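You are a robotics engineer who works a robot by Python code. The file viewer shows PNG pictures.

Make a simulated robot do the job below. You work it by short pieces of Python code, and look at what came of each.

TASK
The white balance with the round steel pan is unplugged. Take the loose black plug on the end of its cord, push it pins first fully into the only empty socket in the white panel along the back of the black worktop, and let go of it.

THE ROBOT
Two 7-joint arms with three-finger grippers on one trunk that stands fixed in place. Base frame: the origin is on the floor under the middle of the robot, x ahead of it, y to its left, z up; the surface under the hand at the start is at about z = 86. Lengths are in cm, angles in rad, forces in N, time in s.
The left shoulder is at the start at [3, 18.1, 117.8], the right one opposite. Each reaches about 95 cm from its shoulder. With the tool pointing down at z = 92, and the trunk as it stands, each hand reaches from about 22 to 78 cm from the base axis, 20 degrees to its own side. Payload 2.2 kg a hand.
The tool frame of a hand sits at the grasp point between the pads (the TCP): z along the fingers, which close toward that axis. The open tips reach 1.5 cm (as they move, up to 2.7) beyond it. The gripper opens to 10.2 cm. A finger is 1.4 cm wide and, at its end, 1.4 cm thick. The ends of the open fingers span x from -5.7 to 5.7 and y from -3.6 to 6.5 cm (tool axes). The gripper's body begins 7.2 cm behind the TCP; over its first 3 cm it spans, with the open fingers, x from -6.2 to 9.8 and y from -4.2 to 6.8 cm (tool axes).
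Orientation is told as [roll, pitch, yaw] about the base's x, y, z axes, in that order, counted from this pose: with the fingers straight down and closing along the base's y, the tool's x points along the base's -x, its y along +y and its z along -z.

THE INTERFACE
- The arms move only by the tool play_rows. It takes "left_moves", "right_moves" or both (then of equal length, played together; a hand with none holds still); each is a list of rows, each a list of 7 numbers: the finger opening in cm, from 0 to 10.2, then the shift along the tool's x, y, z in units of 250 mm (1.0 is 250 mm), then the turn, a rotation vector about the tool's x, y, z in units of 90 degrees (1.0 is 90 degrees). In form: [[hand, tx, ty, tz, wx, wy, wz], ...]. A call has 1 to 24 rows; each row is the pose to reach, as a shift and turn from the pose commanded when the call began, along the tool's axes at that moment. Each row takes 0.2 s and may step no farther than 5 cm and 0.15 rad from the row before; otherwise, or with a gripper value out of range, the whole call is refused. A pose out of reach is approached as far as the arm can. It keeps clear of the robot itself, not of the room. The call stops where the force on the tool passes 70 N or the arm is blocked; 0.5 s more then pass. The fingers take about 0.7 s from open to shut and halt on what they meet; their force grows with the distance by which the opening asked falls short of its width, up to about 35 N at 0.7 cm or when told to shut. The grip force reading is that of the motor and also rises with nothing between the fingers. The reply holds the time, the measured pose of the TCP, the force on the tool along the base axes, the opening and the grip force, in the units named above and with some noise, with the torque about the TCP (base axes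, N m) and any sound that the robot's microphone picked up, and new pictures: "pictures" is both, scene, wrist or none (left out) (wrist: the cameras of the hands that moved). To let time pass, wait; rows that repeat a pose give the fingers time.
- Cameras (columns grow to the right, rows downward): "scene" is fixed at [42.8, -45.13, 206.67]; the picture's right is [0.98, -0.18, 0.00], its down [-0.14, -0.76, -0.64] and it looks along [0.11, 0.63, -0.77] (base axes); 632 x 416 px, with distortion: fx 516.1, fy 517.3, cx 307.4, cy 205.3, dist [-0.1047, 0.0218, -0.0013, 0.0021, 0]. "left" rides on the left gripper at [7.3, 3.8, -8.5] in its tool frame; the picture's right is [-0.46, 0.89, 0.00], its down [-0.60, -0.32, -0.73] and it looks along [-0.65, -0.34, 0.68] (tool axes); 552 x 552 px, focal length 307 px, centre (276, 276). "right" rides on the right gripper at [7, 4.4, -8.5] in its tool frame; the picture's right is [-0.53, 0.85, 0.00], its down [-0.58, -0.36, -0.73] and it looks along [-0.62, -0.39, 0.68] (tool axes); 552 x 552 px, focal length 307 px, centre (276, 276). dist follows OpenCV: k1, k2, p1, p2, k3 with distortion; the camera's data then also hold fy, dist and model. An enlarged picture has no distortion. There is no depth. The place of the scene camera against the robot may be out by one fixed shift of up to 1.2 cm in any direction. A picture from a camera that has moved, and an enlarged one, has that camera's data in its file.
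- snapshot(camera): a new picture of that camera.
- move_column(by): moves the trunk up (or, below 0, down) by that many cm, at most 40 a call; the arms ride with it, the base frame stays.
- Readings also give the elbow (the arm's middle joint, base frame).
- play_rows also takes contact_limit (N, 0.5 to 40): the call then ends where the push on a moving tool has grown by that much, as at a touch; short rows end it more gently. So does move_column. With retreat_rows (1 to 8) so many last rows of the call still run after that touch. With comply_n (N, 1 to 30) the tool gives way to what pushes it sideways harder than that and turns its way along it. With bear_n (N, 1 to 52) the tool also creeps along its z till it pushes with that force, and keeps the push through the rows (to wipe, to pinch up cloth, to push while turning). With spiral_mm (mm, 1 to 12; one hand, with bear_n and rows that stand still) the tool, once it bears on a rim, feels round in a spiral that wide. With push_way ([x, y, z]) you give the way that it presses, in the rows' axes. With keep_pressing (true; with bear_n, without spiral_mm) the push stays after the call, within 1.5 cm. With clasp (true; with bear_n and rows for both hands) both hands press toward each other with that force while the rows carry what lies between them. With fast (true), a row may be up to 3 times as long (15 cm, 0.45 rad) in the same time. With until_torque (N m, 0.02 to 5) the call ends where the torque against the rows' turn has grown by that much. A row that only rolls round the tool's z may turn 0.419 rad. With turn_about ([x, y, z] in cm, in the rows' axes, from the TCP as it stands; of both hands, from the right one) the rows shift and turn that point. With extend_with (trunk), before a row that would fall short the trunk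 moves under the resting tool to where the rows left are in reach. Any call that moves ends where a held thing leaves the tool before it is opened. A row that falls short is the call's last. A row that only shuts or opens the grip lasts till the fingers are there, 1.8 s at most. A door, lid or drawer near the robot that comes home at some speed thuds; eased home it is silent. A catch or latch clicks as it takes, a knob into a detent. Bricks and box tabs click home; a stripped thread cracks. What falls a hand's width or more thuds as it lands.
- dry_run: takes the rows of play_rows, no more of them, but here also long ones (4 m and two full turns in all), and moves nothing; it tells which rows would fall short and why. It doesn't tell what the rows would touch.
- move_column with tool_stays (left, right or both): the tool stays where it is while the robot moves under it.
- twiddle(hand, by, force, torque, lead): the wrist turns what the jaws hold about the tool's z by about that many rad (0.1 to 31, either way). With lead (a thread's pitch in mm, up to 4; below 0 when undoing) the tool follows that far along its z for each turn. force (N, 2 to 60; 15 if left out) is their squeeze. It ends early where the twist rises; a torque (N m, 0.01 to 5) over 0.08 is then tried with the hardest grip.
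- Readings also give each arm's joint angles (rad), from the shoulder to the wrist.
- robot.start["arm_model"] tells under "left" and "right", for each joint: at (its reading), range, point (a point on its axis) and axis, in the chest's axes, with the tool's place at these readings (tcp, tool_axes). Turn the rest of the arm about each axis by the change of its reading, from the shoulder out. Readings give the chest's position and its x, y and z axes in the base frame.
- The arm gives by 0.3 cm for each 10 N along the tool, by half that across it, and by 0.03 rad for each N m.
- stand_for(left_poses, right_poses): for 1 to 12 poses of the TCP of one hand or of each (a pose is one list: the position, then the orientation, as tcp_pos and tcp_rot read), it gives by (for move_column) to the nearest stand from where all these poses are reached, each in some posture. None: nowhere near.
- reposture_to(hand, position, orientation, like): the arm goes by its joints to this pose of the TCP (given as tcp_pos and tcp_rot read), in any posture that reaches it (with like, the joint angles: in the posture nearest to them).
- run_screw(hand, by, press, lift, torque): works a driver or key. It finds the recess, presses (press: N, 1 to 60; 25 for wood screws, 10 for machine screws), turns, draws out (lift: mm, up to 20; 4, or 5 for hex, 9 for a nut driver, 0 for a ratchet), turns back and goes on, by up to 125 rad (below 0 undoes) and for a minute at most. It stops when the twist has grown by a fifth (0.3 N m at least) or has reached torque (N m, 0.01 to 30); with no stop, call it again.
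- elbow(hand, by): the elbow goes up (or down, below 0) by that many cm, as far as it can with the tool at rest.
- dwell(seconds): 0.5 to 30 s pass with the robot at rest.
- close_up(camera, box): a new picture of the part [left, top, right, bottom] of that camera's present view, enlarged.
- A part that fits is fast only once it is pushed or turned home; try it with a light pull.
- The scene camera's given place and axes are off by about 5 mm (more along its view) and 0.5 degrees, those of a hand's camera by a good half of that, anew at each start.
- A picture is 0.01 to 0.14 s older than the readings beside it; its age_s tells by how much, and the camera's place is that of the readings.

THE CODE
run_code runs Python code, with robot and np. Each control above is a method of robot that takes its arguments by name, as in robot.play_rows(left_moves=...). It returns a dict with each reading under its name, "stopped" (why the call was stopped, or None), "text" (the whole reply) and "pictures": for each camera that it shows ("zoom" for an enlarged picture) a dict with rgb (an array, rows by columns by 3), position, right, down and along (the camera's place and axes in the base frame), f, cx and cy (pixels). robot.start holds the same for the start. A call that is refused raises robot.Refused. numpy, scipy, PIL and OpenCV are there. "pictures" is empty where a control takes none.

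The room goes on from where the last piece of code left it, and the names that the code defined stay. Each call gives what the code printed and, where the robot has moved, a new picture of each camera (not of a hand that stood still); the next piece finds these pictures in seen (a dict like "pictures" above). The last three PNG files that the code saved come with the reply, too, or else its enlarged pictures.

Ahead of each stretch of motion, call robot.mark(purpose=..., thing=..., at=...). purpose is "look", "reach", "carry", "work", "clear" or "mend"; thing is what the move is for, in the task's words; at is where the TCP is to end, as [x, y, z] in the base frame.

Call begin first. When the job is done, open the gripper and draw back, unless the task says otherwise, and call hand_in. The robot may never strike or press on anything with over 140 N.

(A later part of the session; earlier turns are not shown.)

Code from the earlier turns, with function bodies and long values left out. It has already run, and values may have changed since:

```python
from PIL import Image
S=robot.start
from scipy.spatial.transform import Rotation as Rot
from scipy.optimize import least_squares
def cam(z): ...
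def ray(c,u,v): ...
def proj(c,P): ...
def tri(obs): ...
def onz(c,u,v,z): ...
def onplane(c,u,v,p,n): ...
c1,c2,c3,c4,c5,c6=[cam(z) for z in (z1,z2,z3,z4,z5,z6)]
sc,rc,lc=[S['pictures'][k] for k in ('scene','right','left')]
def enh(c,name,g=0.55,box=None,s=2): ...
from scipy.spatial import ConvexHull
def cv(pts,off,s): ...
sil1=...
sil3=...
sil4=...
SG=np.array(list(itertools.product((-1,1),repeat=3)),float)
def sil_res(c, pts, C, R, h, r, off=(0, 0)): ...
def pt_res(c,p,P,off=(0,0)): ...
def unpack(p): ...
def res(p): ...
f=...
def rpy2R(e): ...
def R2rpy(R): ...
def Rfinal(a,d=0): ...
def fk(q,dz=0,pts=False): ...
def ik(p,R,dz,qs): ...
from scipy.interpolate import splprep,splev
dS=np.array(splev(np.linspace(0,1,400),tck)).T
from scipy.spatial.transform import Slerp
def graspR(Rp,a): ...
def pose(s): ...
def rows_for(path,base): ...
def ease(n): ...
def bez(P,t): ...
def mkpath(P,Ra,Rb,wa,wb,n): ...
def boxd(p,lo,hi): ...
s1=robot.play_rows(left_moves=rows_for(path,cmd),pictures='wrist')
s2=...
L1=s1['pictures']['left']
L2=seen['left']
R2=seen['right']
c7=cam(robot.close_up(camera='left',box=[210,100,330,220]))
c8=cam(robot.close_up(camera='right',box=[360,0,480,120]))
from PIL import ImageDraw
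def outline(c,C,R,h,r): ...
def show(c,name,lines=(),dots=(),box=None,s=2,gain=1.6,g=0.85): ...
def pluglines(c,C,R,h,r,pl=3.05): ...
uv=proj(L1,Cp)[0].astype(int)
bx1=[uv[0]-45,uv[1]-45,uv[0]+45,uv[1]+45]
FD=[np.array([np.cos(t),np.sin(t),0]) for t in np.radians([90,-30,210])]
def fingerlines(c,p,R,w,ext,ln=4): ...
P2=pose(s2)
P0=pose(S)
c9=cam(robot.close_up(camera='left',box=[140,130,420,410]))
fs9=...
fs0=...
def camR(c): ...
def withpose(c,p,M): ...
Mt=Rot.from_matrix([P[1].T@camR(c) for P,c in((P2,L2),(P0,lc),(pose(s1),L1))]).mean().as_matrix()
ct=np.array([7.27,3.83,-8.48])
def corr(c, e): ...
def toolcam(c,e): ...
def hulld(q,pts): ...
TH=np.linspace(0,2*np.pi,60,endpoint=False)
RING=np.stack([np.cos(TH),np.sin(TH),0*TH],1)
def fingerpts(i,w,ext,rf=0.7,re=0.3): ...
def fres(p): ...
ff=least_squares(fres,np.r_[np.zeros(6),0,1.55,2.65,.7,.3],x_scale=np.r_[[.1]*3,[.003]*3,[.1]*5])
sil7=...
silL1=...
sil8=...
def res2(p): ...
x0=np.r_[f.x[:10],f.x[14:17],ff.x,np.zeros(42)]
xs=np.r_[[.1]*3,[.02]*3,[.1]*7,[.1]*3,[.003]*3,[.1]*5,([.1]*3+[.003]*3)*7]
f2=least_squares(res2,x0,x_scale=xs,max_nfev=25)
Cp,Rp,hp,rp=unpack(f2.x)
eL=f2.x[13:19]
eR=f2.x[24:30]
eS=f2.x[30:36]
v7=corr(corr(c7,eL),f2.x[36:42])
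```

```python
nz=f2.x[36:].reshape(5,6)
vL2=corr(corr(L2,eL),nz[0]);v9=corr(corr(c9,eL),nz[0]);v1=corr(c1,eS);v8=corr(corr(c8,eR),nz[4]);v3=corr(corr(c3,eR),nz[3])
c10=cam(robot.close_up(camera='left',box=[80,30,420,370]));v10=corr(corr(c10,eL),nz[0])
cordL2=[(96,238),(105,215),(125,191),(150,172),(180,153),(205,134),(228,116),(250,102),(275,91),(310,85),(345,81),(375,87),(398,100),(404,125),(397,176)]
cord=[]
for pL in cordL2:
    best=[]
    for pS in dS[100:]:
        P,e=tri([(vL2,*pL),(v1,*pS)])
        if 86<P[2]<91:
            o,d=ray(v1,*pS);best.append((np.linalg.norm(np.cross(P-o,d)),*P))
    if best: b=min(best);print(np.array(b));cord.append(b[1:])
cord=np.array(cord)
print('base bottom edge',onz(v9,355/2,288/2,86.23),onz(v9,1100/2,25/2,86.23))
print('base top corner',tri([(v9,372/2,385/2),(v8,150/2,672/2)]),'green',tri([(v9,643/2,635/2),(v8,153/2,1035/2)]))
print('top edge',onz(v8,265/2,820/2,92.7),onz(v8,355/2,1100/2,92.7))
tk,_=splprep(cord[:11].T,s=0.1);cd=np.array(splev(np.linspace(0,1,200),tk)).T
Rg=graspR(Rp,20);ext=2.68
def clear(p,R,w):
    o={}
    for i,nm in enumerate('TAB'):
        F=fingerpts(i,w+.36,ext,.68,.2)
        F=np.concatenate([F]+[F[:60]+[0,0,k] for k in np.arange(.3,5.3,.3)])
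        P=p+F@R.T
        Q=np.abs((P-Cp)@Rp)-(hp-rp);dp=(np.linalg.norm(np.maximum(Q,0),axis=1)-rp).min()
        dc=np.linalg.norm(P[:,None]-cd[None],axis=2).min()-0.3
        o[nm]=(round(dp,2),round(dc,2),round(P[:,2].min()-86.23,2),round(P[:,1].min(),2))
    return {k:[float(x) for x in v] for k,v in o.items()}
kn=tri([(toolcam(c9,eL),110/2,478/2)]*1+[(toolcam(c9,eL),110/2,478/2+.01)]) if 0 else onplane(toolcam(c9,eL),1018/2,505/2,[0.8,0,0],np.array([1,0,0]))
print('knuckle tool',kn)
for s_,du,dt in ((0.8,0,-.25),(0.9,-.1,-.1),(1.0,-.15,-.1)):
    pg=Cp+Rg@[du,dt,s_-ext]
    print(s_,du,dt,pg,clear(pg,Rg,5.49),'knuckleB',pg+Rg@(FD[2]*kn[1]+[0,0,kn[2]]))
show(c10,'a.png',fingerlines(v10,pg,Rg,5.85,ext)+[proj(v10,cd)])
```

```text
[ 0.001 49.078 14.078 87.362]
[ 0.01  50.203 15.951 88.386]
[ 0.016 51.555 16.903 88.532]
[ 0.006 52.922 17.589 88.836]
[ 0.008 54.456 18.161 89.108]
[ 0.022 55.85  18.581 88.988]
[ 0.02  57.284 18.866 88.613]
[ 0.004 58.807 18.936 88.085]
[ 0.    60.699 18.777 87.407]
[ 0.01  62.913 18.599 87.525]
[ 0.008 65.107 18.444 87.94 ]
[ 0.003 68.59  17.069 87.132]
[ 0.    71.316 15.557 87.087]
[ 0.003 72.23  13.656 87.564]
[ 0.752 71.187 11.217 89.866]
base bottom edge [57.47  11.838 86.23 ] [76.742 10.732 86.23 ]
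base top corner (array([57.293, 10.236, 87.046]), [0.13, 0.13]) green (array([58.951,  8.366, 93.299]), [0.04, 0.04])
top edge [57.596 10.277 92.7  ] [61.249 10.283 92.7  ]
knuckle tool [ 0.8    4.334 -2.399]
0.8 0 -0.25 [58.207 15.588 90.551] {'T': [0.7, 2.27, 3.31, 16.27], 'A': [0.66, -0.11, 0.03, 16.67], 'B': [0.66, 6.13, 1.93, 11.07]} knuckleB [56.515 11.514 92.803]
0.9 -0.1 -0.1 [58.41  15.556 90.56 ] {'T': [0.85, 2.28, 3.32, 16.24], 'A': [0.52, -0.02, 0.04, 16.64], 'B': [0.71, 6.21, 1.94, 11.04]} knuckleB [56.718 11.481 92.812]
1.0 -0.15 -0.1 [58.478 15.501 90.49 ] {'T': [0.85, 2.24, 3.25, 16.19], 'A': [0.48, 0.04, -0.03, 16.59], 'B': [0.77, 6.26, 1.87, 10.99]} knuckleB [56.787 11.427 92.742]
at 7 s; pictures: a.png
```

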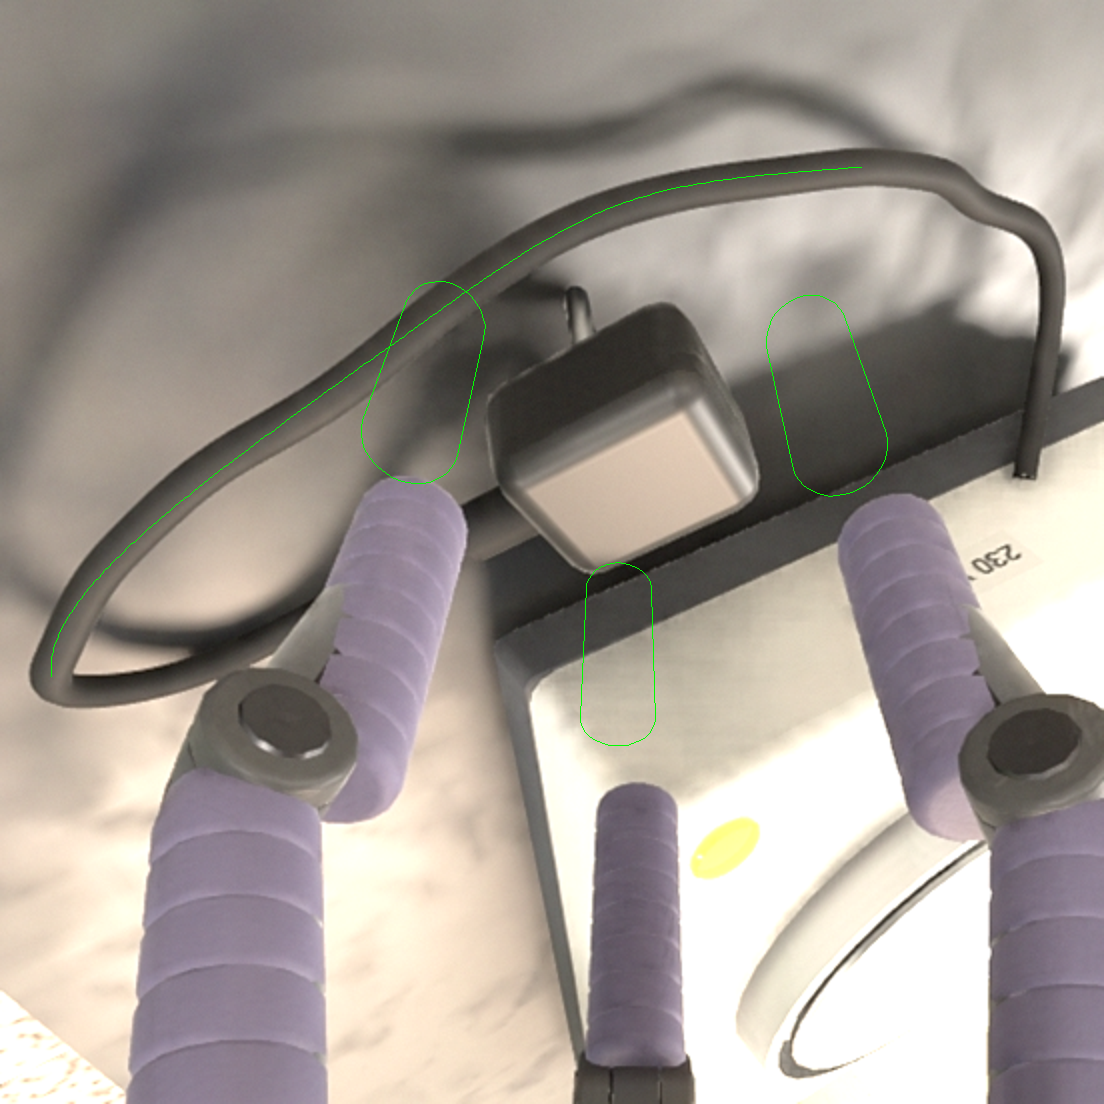

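```python
def toolpose(v):
    t=toolcam(v,eL);R=camR(v)@camR(t).T;R=Rot.from_matrix(R).as_matrix();return v['position']-R@t['position'],R
now=toolpose(v7);print(now[0],R2rpy(now[1]))
pg=Cp+Rg@[-.05,-.2,0.85-ext];print(pg,clear(pg,Rg,5.1))
path=mkpath([now[0],pg-Rg[:,2]*4.5,pg-Rg[:,2]*2,pg],now[1],Rg,5.3,5.3,10)
robot.mark(purpose='reach',thing='loose black plug',at=[float(x) for x in pg])
s3=robot.play_rows(left_moves=rows_for(path,now),contact_limit=5)
def brief(s): print(s['stopped'],{k[5:]:v for k,v in s.items() if k.startswith('left_')},[l for l in s['text'].split('\n') if 'sound' in l or 'heard' in l or 'click' in l])
brief(s3)
c11=cam(robot.close_up(camera='left',box=[170,120,390,340]))
t11=toolcam(c11,eL)
show(c11,'a.png',pluglines(t11,Rg.T@(Cp-pg),Rg.T@Rp,hp,rp,2.86)+fingerlines(t11,np.zeros(3),np.eye(3),s3['left_gripper_width']+.36,ext))
```

```text
[55.594 16.136 95.866] [ 0.473 -0.323 -1.221]
[58.289 15.561 90.545] {'T': [0.56, 2.25, 3.22, 16.16], 'A': [0.41, 0.09, 0.12, 16.54], 'B': [0.5, 5.99, 1.92, 11.24]}
None {'tcp_pos': [58.25, 15.44, 90.26], 'tcp_rot': [0.462, -0.31, -1.208], 'force': [-0.3, 0.3, 1.3], 'torque': [0.01, 0.01, 0.0], 'gripper_width': 5.13, 'finger_force': 0.1, 'joint angles': [-0.045, 0.159, 0.641, 1.682, -1.115, 0.251, -0.148], 'elbow': [21.96, 27.35, 133.38]} []
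at 10 s; pictures: scene, left, a.png
```

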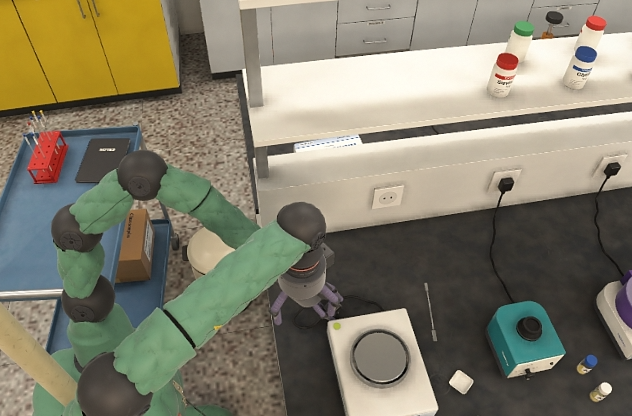

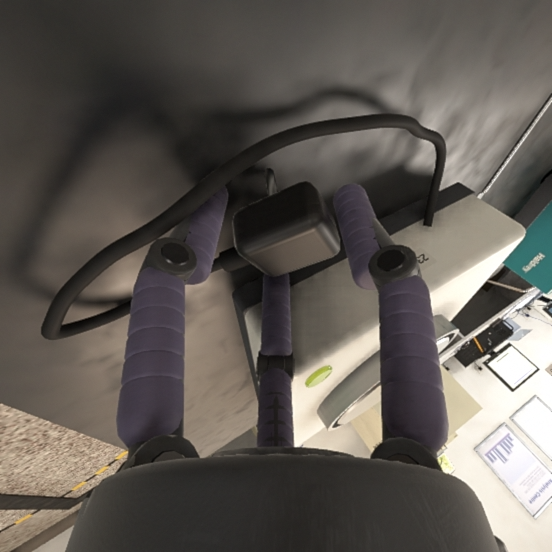

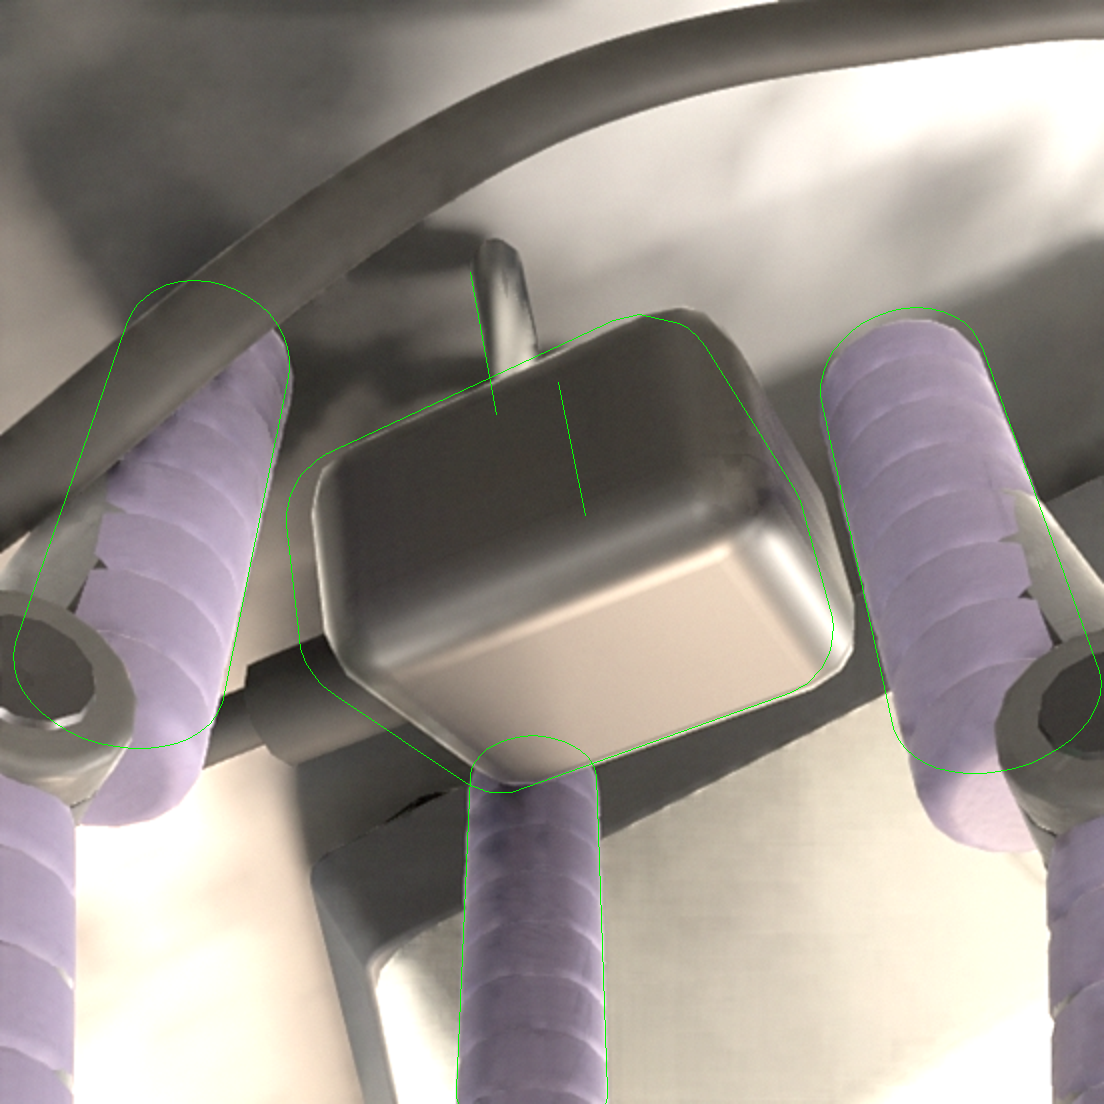

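```python
s4=robot.play_rows(left_moves=[[3.4,0,0,0,0,0,0]])
brief(s4)
c12=cam(robot.close_up(camera='left',box=[200,145,360,305]))
t12=toolcam(c12,eL)
show(c12,'a.png',pluglines(t12,Rg.T@(Cp-pg),Rg.T@Rp,hp,rp,2.86))
```

```text
None {'tcp_pos': [58.23, 15.42, 90.28], 'tcp_rot': [0.46, -0.31, -1.207], 'force': [-0.2, 0.4, -0.2], 'mean force': [-0.41, -0.31, 0.13], 'torque': [0.0, -0.02, -0.01], 'gripper_width': 4.65, 'finger_force': 34.5, 'joint angles': [-0.045, 0.161, 0.637, 1.684, -1.11, 0.253, -0.154], 'elbow': [21.8, 27.25, 133.15]} []
at 11 s; pictures: scene, left, a.png
```

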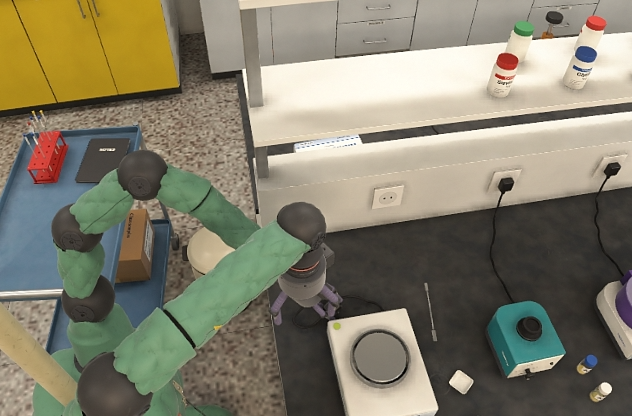

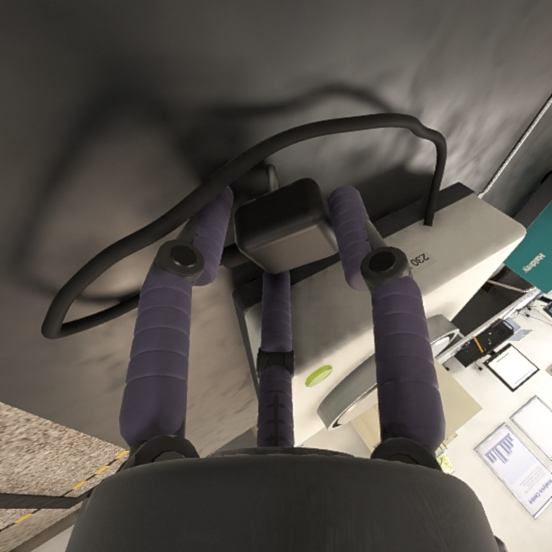

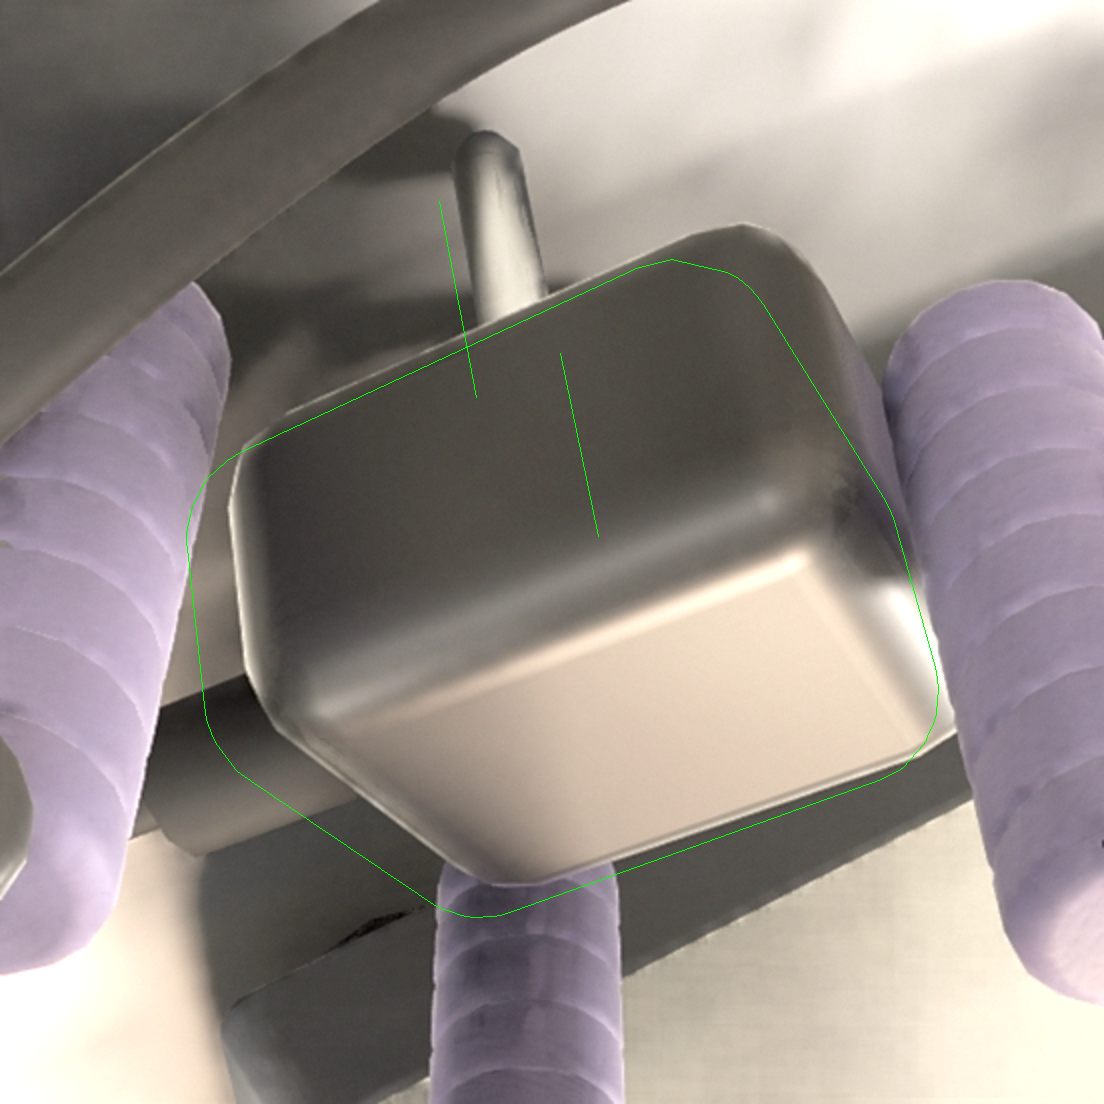

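```python
hp=np.array([1.795,1.995,1.2]);rp=0.616
def fit_inhand(t,sil,pin_tip,pin_mid,C0,Rr,rel=None):
    def r(p):
        C=p[:3];R=Rr@Rot.from_rotvec(p[3:]).as_matrix();out=[sil_res(t,sil,C,R,hp,rp)]
        if pin_tip is not None: out.append(pt_res(t,pin_tip,C+R@[-.95,0,2.86]))
        if pin_mid is not None:
            o,d=ray(t,*pin_mid);n=np.cross(d,R[:,2]);n/=np.linalg.norm(n);out.append([(C+R@[-.95,0,2]-o)@n])
        return np.concatenate(out)
    g=least_squares(r,np.r_[C0,0,0,0]);R=Rr@Rot.from_rotvec(g.x[3:]).as_matrix()
    sd=np.sqrt(np.diag(np.linalg.inv(g.jac.T@g.jac)))*np.sqrt(2*g.cost/(len(g.fun)-6))
    print('rms',np.sqrt((g.fun**2).mean()).round(4),'C',g.x[:3],'sd',sd);print(R);return g.x[:3],R
sil12=cv([(745,224),(700,233),(600,277),(440,345),(285,413),(245,447),(229,505),(246,672),(277,732),(360,800),(445,862),(495,884),(545,882),(620,857),(780,802),(915,754),(785,243),(822,284),(860,350)],(0,0),2)
Ch,Rh=fit_inhand(t12,sil12,cv((488,166),(0,0),2),cv((510,300),(0,0),2),Rg.T@(Cp-pg),Rg.T@Rp)
v2=corr(c2,eS);vs=corr(sc,eS);vl=corr(corr(lc,eL),nz[2])
print('panel base',[onz(vs,u/2,v/2,86.23) for u,v in ((523,485),(660,465),(900,427),(1100,395),(1260,373))],onz(vl,605/2,152/2,86.23))
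for yy in (39.6,40,40.4): print([onplane(v2,u,v,[0,yy,0],np.array([0,1,0])) for u,v in ((272.5,215),(323,207.5))])
Rs=np.array([[1,0,0],[0,0,-1],[0,1,0]],float).T  # plug X,Y,Z in base at the socket
Rf=Rs@Rh.T;print(R2rpy(Rf))
```

```text
rms 0.0214 C [0.157 0.551 1.87 ] sd [0.024 0.018 0.037 0.008 0.011 0.013]
[[-0.938  0.006  0.346]
 [ 0.002 -1.     0.021]
 [ 0.346  0.02   0.938]]
panel base [array([44.38 , 41.008, 86.23 ]), array([64.383, 40.954, 86.23 ]), array([101.246,  41.276,  86.23 ]), array([134.647,  41.513,  86.23 ]), array([163.432,  40.936,  86.23 ])] [43.613 41.053 86.23 ]
[array([ 78.74 ,  39.6  , 100.013]), array([ 80.618,  39.6  , 100.029])]
[array([78.91 , 40.   , 99.509]), array([80.797, 40.   , 99.525])]
[array([79.08 , 40.4  , 99.005]), array([80.976, 40.4  , 99.022])]
[ 1.551 -0.006 -0.353]
at 11 s; pictures: none, as the robot has not moved
```

```python
now=pose(s4)
Pn=now[0]+now[1]@Ch
sock=np.array([79.85,40.0,99.5])
Pe=sock+[0,-3.1-4.5,0.3]
pp=mkpath([Pn,Pn+[-1.5,0.5,11],[73,25,102],Pe],now[1],Rf,3.4,3.4,20)
path=[(p-R_@Ch,R_,w) for p,R_,w in pp]
q=np.array(s4['left_joint angles'])
for (p,R_,w),(pc,_,_) in zip(path,pp):
    q,e=ik(p,R_,-12,q);W=fk(q,-12,True)[2]
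    pts=[p+R_[:,2]*s for s in (-8,-12,-17,-23)]+[W[5]*t+W[3]*(1-t) for t in (0,.3,.6,.8)]
    print(pc,q,round(e,2),'wrist',W[5],'bal',round(min(min(boxd(x,[57,-15,86],[77,10.4,93.4]),boxd(x,[60,-9,86],[74,5.5,96])) for x in pts),1))
rows=rows_for(path,now)
print(robot.dry_run(left_moves=rows)['text'])
```

```text
[59.493 15.669 89.589] [-0.062  0.13   0.692  1.648 -1.167  0.286 -0.081] 0.0 wrist [ 46.141  16.958 110.361] bal 7.7
[59.466 15.772 90.55 ] [-0.089  0.083  0.749  1.62  -1.232  0.335  0.005] 0.0 wrist [ 45.714  16.03  111.099] bal 8.1
[59.553 15.966 91.683] [-0.12   0.042  0.799  1.593 -1.297  0.398  0.092] 0.0 wrist [ 45.35   14.927 111.897] bal 8.6
[59.82  16.28  92.918] [-0.154  0.014  0.837  1.564 -1.355  0.472  0.173] 0.0 wrist [ 45.155  13.715 112.662] bal 9.2
[60.315 16.738 94.188] [-0.186  0.002  0.865  1.532 -1.407  0.555  0.245] 0.0 wrist [ 45.225  12.459 113.304] bal 9.8
[61.071 17.359 95.432] [-0.214  0.008  0.883  1.493 -1.454  0.644  0.306] 0.0 wrist [ 45.634  11.223 113.748] bal 10.3
[62.099 18.148 96.599] [-0.235  0.031  0.894  1.445 -1.498  0.735  0.358] 0.0 wrist [ 46.427  10.063 113.934] bal 10.9
[63.385 19.1   97.648] [-0.249  0.071  0.898  1.388 -1.541  0.826  0.401] 0.0 wrist [ 47.624   9.03  113.823] bal 11.4
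[64.895 20.201 98.549] [-0.254  0.127  0.896  1.321 -1.584  0.915  0.435] 0.0 wrist [ 49.21    8.165 113.4  ] bal 11.8
[66.578 21.424 99.285] [-0.252  0.197  0.886  1.246 -1.626  1.001  0.462] 0.0 wrist [ 51.143   7.495 112.67 ] bal 12.2
[68.371 22.738 99.847] [-0.243  0.28   0.869  1.163 -1.669  1.081  0.481] 0.0 wrist [ 53.358   7.037 111.659] bal 12.4
[ 70.203  24.104 100.239] [-0.228  0.373  0.844  1.075 -1.712  1.156  0.493] 0.0 wrist [ 55.771   6.793 110.41 ] bal 12.5
[ 72.004  25.482 100.474] [-0.21   0.474  0.811  0.983 -1.753  1.225  0.498] 0.0 wrist [ 58.285   6.752 108.981] bal 12.2
[ 73.709  26.831 100.57 ] [-0.191  0.58   0.769  0.889 -1.794  1.285  0.497] 0.0 wrist [ 60.803   6.889 107.438] bal 11.4
[ 75.264  28.111 100.553] [-0.17   0.691  0.719  0.796 -1.832  1.338  0.489] 0.0 wrist [ 63.229   7.171 105.854] bal 10.0
[ 76.627  29.287 100.45 ] [-0.15   0.802  0.661  0.706 -1.868  1.382  0.476] 0.0 wrist [ 65.478   7.555 104.301] bal 8.5
[ 77.774  30.328 100.294] [-0.132  0.911  0.598  0.621 -1.901  1.416  0.458] 0.0 wrist [ 67.475   7.994 102.85 ] bal 7.3
[ 78.692  31.208 100.114] [-0.116  1.015  0.532  0.544 -1.93   1.441  0.437] 0.0 wrist [ 69.162   8.437 101.568] bal 6.2
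[79.382 31.905 99.94 ] [-0.103  1.108  0.467  0.478 -1.953  1.458  0.416] 0.0 wrist [ 70.496   8.837 100.516] bal 5.5
[79.85 32.4  99.8 ] [-0.093  1.183  0.411  0.427 -1.97   1.467  0.396] 0.0 wrist [71.44   9.147 99.748] bal 5.1
every row is in reach
at 11 s; pictures: scene
```

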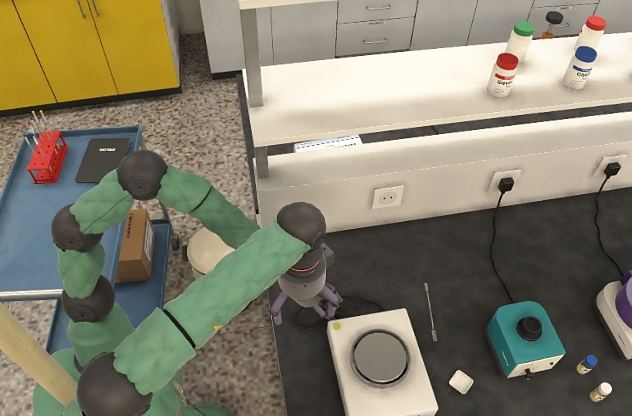

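```python
Pe=sock+[0,-3.1-3.5,0.3]
sl=Slerp([0,1],Rot.from_matrix([now[1],Rf]))
pp=[(bez([Pn,Pn+[-1,1.5,10],[67,31,100.5],Pe],t),sl(min(1,t**1.4)).as_matrix(),3.4) for t in ease(20)]
path=[(p-R_@Ch,R_,w) for p,R_,w in pp]
q=np.array(s4['left_joint angles'])
for (p,R_,w),(pc,_,_) in zip(path,pp):
    q,e=ik(p,R_,-12,q);W=fk(q,-12,True)[2]
    pts=[p+R_[:,2]*s for s in (-8,-12,-17,-23)]+[W[5]*t+W[3]*(1-t) for t in (0,.3,.6,.7,.8,.9)]
    print(pc,q,round(e,2),'wrist',W[5],'bal',round(min(min(boxd(x,[57,-15,86],[77,10.4,93.4]),boxd(x,[60,-9,86],[74,5.5,96])) for x in pts),1),'rh',round(min(boxd(x,[41,-4,119.5],[56,8,148]) for x in pts),1))
rows=rows_for(path,now)
print(robot.dry_run(left_moves=rows)['text'])
print('pan',tri([(corr(R2,eR),328,206),(vs,380,356),(vl,181,281)]),onz(vs,380,329,95))
```

```text
[59.517 15.741 89.523] [-0.048  0.165  0.627  1.683 -1.1    0.262 -0.159] 0.0 wrist [ 46.402  17.607 110.403] bal 7.9 rh 12.4
[59.489 15.964 90.395] [-0.058  0.145  0.63   1.684 -1.108  0.284 -0.144] 0.0 wrist [ 46.214  17.445 111.204] bal 8.4 rh 12.0
[59.529 16.333 91.421] [-0.071  0.118  0.646  1.677 -1.133  0.314 -0.11 ] 0.0 wrist [ 46.002  17.183 112.102] bal 9.2 rh 11.4
[59.679 16.883 92.537] [-0.087  0.086  0.67   1.662 -1.175  0.354 -0.06 ] 0.0 wrist [ 45.817  16.839 113.013] bal 10.0 rh 10.8
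[59.98  17.64  93.684] [-0.102  0.056  0.7    1.639 -1.229  0.403  0.003] 0.0 wrist [ 45.72   16.43  113.849] bal 10.9 rh 10.1
[60.463 18.611 94.808] [-0.118  0.033  0.731  1.61  -1.294  0.461  0.074] 0.0 wrist [ 45.777  15.97  114.526] bal 11.7 rh 9.3
[61.152 19.786 95.865] [-0.131  0.019  0.762  1.573 -1.364  0.528  0.148] 0.0 wrist [ 46.054  15.468 114.966] bal 12.6 rh 8.7
[62.06  21.136 96.821] [-0.142  0.02   0.79   1.53  -1.438  0.602  0.223] 0.0 wrist [ 46.611  14.933 115.105] bal 13.3 rh 8.1
[63.185 22.618 97.653] [-0.149  0.037  0.814  1.478 -1.512  0.683  0.294] 0.0 wrist [ 47.501  14.371 114.898] bal 14.0 rh 7.8
[64.516 24.174 98.347] [-0.152  0.072  0.832  1.417 -1.583  0.77   0.36 ] 0.0 wrist [ 48.756  13.793 114.324] bal 14.5 rh 7.7
[66.028 25.742 98.901] [-0.152  0.126  0.843  1.347 -1.649  0.862  0.417] 0.0 wrist [ 50.391  13.21  113.388] bal 15.0 rh 7.7
[67.687 27.258 99.321] [-0.148  0.2    0.844  1.266 -1.708  0.956  0.463] 0.0 wrist [ 52.392  12.641 112.121] bal 15.3 rh 7.8
[69.449 28.664 99.616] [-0.141  0.292  0.834  1.175 -1.759  1.051  0.498] 0.0 wrist [ 54.719  12.105 110.581] bal 15.0 rh 8.2
[71.262 29.912 99.805] [-0.132  0.399  0.81   1.074 -1.804  1.142  0.52 ] 0.0 wrist [ 57.3    11.618 108.849] bal 14.3 rh 8.6
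[73.069 30.969 99.906] [-0.121  0.519  0.773  0.967 -1.843  1.226  0.528] 0.0 wrist [ 60.036  11.196 107.019] bal 12.4 rh 9.2
[74.81  31.82  99.941] [-0.111  0.65   0.721  0.855 -1.877  1.301  0.523] 0.0 wrist [ 62.806  10.848 105.19 ] bal 10.6 rh 9.9
[76.42  32.465 99.929] [-0.101  0.786  0.654  0.742 -1.908  1.363  0.505] 0.0 wrist [ 65.474  10.576 103.462] bal 9.0 rh 10.4
[77.837 32.923 99.891] [-0.092  0.924  0.575  0.634 -1.936  1.41   0.478] 0.0 wrist [ 67.897  10.374 101.928] bal 7.6 rh 11.4
[79.    33.223 99.843] [-0.085  1.056  0.488  0.535 -1.959  1.441  0.443] 0.0 wrist [ 69.93   10.235 100.667] bal 6.6 rh 12.2
[79.85 33.4  99.8 ] [-0.079  1.172  0.403  0.454 -1.977  1.458  0.408] 0.0 wrist [71.44  10.147 99.748] bal 5.9 rh 13.0
every row is in reach
pan (array([66.773, -1.437, 94.459]), [0.32, 0.24, 0.18]) [68.646  4.916 95.   ]
at 11 s; pictures: scene
```

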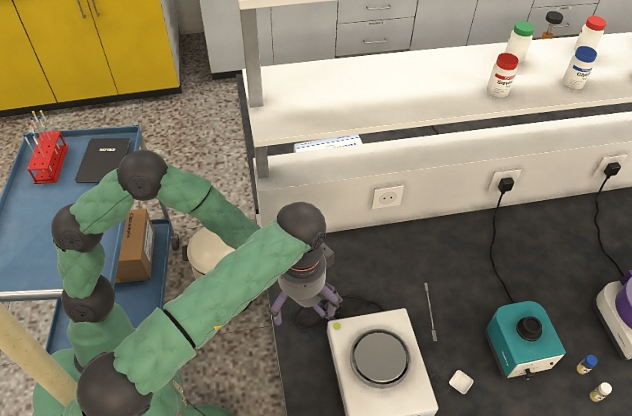

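```python
robot.mark(purpose='carry',thing='black plug to the empty socket',at=[float(x) for x in path[-1][0]])
s5=robot.play_rows(left_moves=rows);brief(s5);print(path[-1][0],R2rpy(path[-1][1]))
c13=cam(robot.close_up(camera='left',box=[200,145,360,305]));t13=toolcam(c13,eL)
show(c13,'a.png',pluglines(t13,Ch,Rh,hp,rp,2.86),gain=1.2)
c14=cam(robot.close_up(camera='left',box=[160,30,360,230]))
show(c14,'b.png',dots=proj(corr(c14,eL),[sock+[-.95,0,0],sock+[.95,0,0]]),gain=1,g=1.5)
```

```text
None {'tcp_pos': [79.34, 31.42, 99.42], 'tcp_rot': [1.552, -0.004, -0.357], 'force': [-0.3, -1.0, -0.6], 'torque': [-0.1, 0.06, 0.04], 'gripper_width': 4.34, 'finger_force': 34.7, 'joint angles': [-0.084, 1.127, 0.459, 0.442, -1.979, 1.459, 0.41], 'elbow': [38.42, 16.92, 110.63]} []
[79.349 31.58  99.288] [ 1.551 -0.006 -0.353]
at 16 s; pictures: scene, left, a.png, b.png
```

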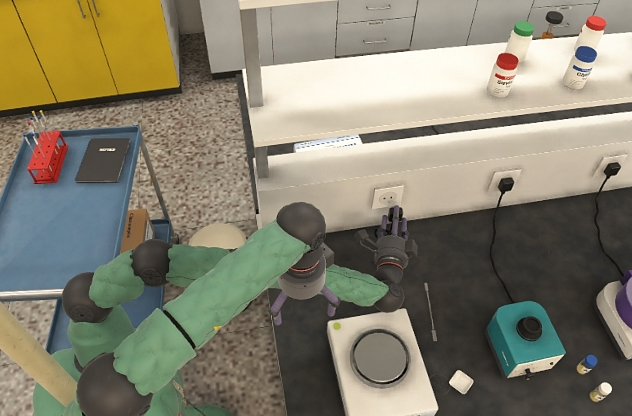

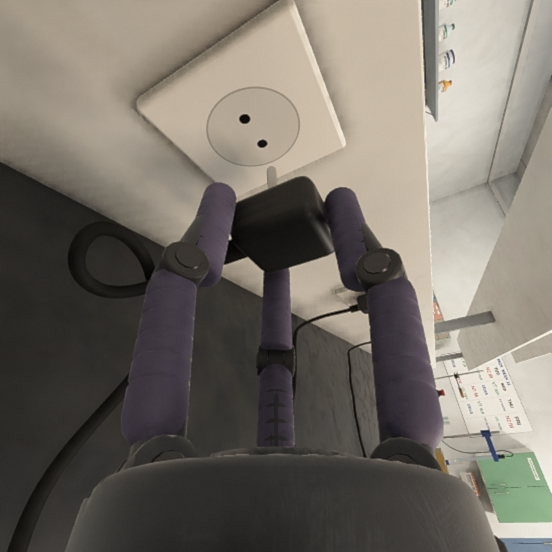

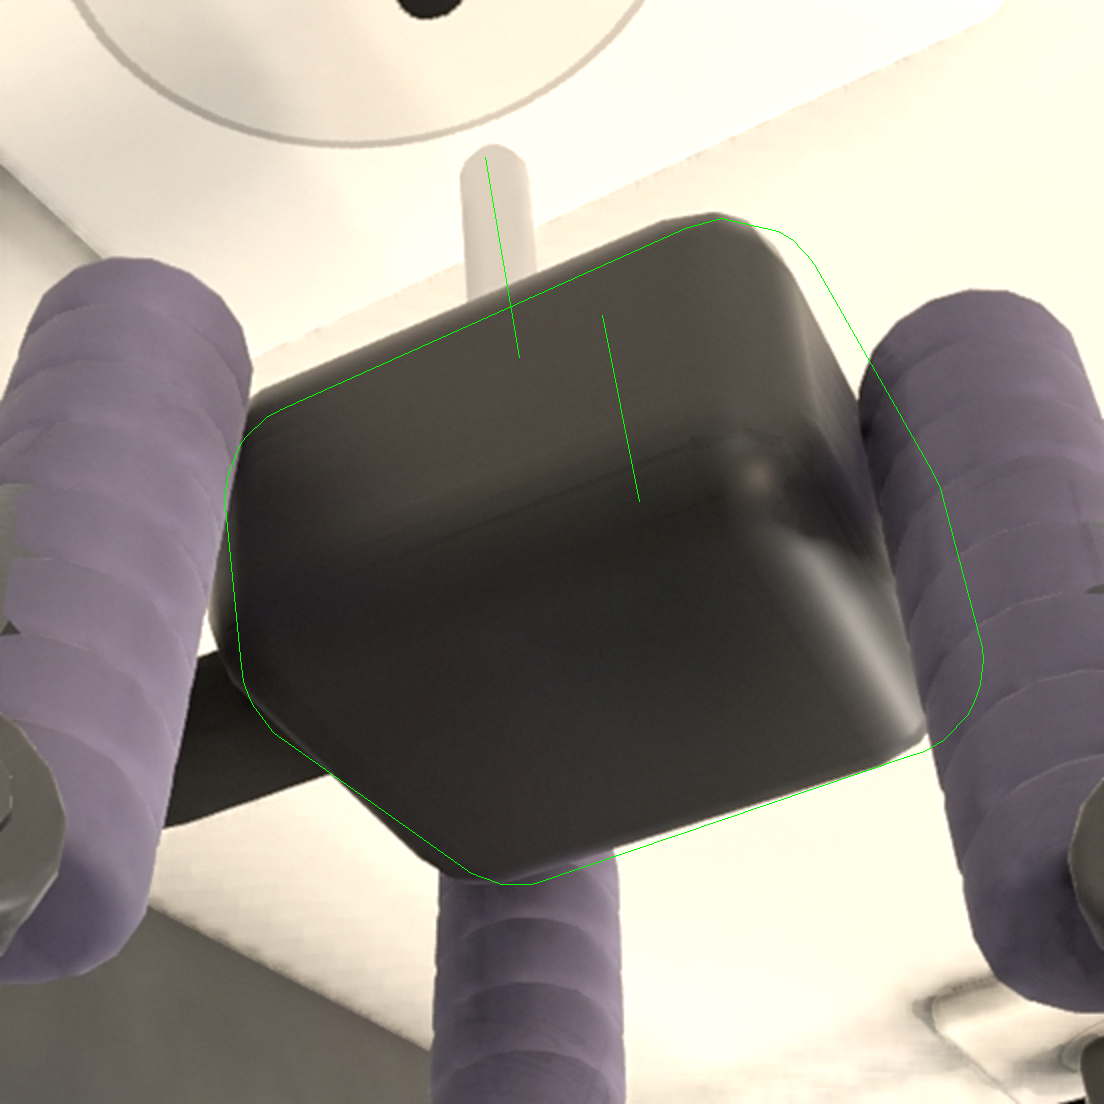

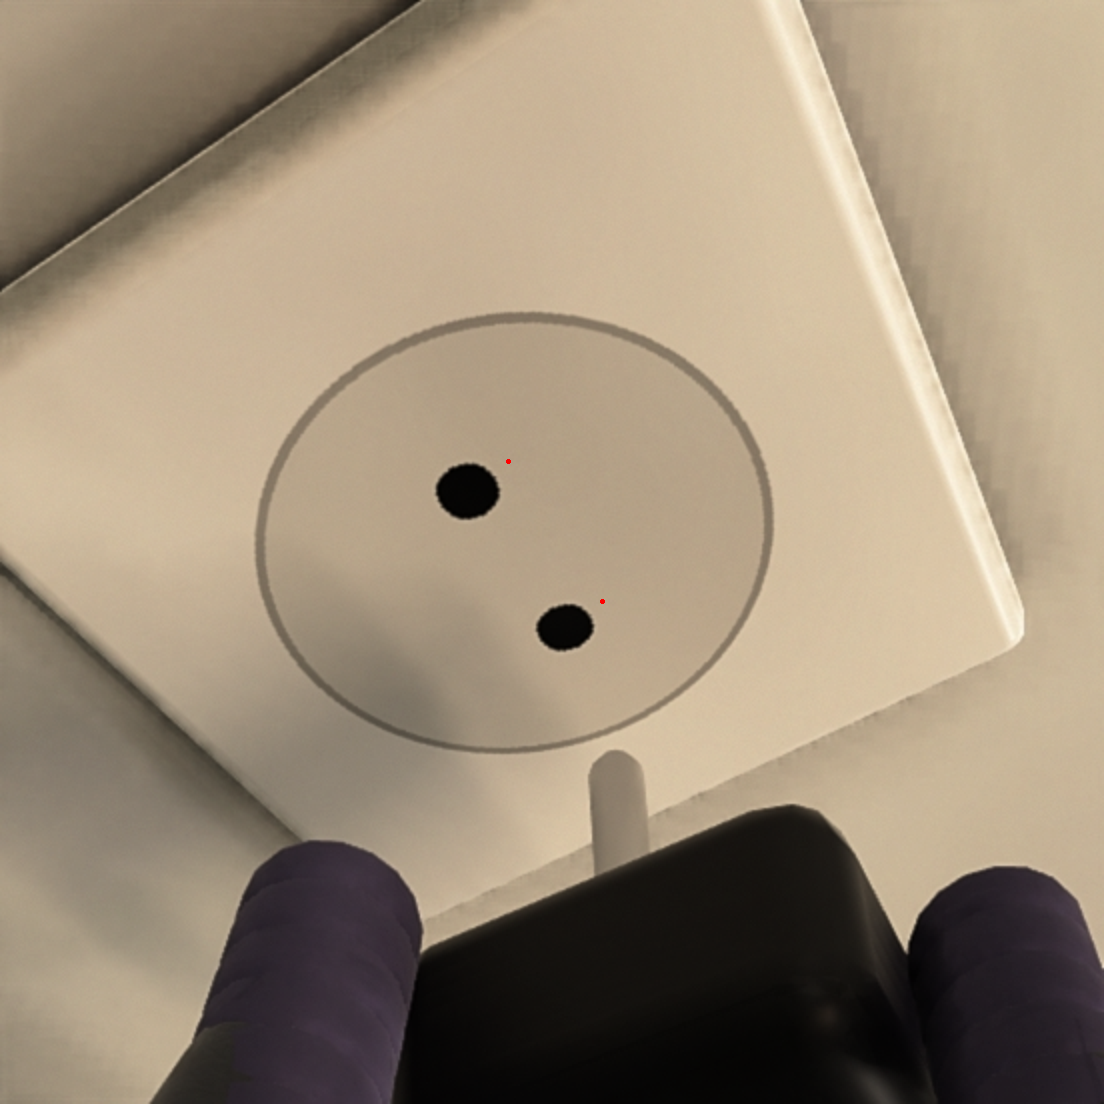

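```python
sil13=cv([(715,212),(662,221),(560,262),(440,313),(340,355),(262,390),(748,222),(785,262),(825,338),(855,395),(211,625),(240,683),(335,777),(380,820),(420,858),(445,874),(630,844),(760,803),(880,765),(918,743)],(0,0),2)
Ch2,Rh2=fit_inhand(t13,sil13,cv((494,178),(0,0),2),cv((501,272),(0,0),2),Ch,Rh)
show(c13,'a.png',pluglines(t13,Ch2,Rh2,hp,rp,2.86),gain=1.2)
c15=cam(robot.close_up(camera='scene',box=[360,180,430,230]));v15=corr(c15,eS)
now=pose(s5)
print(now[1]@Rh2,now[0]+now[1]@Ch2)
show(c15,'b.png',pluglines(v15,now[0]+now[1]@Ch2,now[1]@Rh2,hp,rp,2.86),gain=1.1,g=0.8)
c16=cam(robot.close_up(camera='left',box=[120,0,360,240]))
show(c16,'c.png',gain=1,g=1.3)
```

```text
rms 0.0141 C [0.164 0.357 2.084] sd [0.014 0.01  0.022 0.005 0.007 0.007]
[[-0.978  0.005  0.208]
 [ 0.004 -0.999  0.046]
 [ 0.208  0.046  0.977]]
[[ 0.989  0.008  0.146]
 [-0.147  0.026  0.989]
 [ 0.004 -1.     0.027]] [79.916 33.436 99.737]
at 16 s; pictures: a.png, b.png, c.png
```

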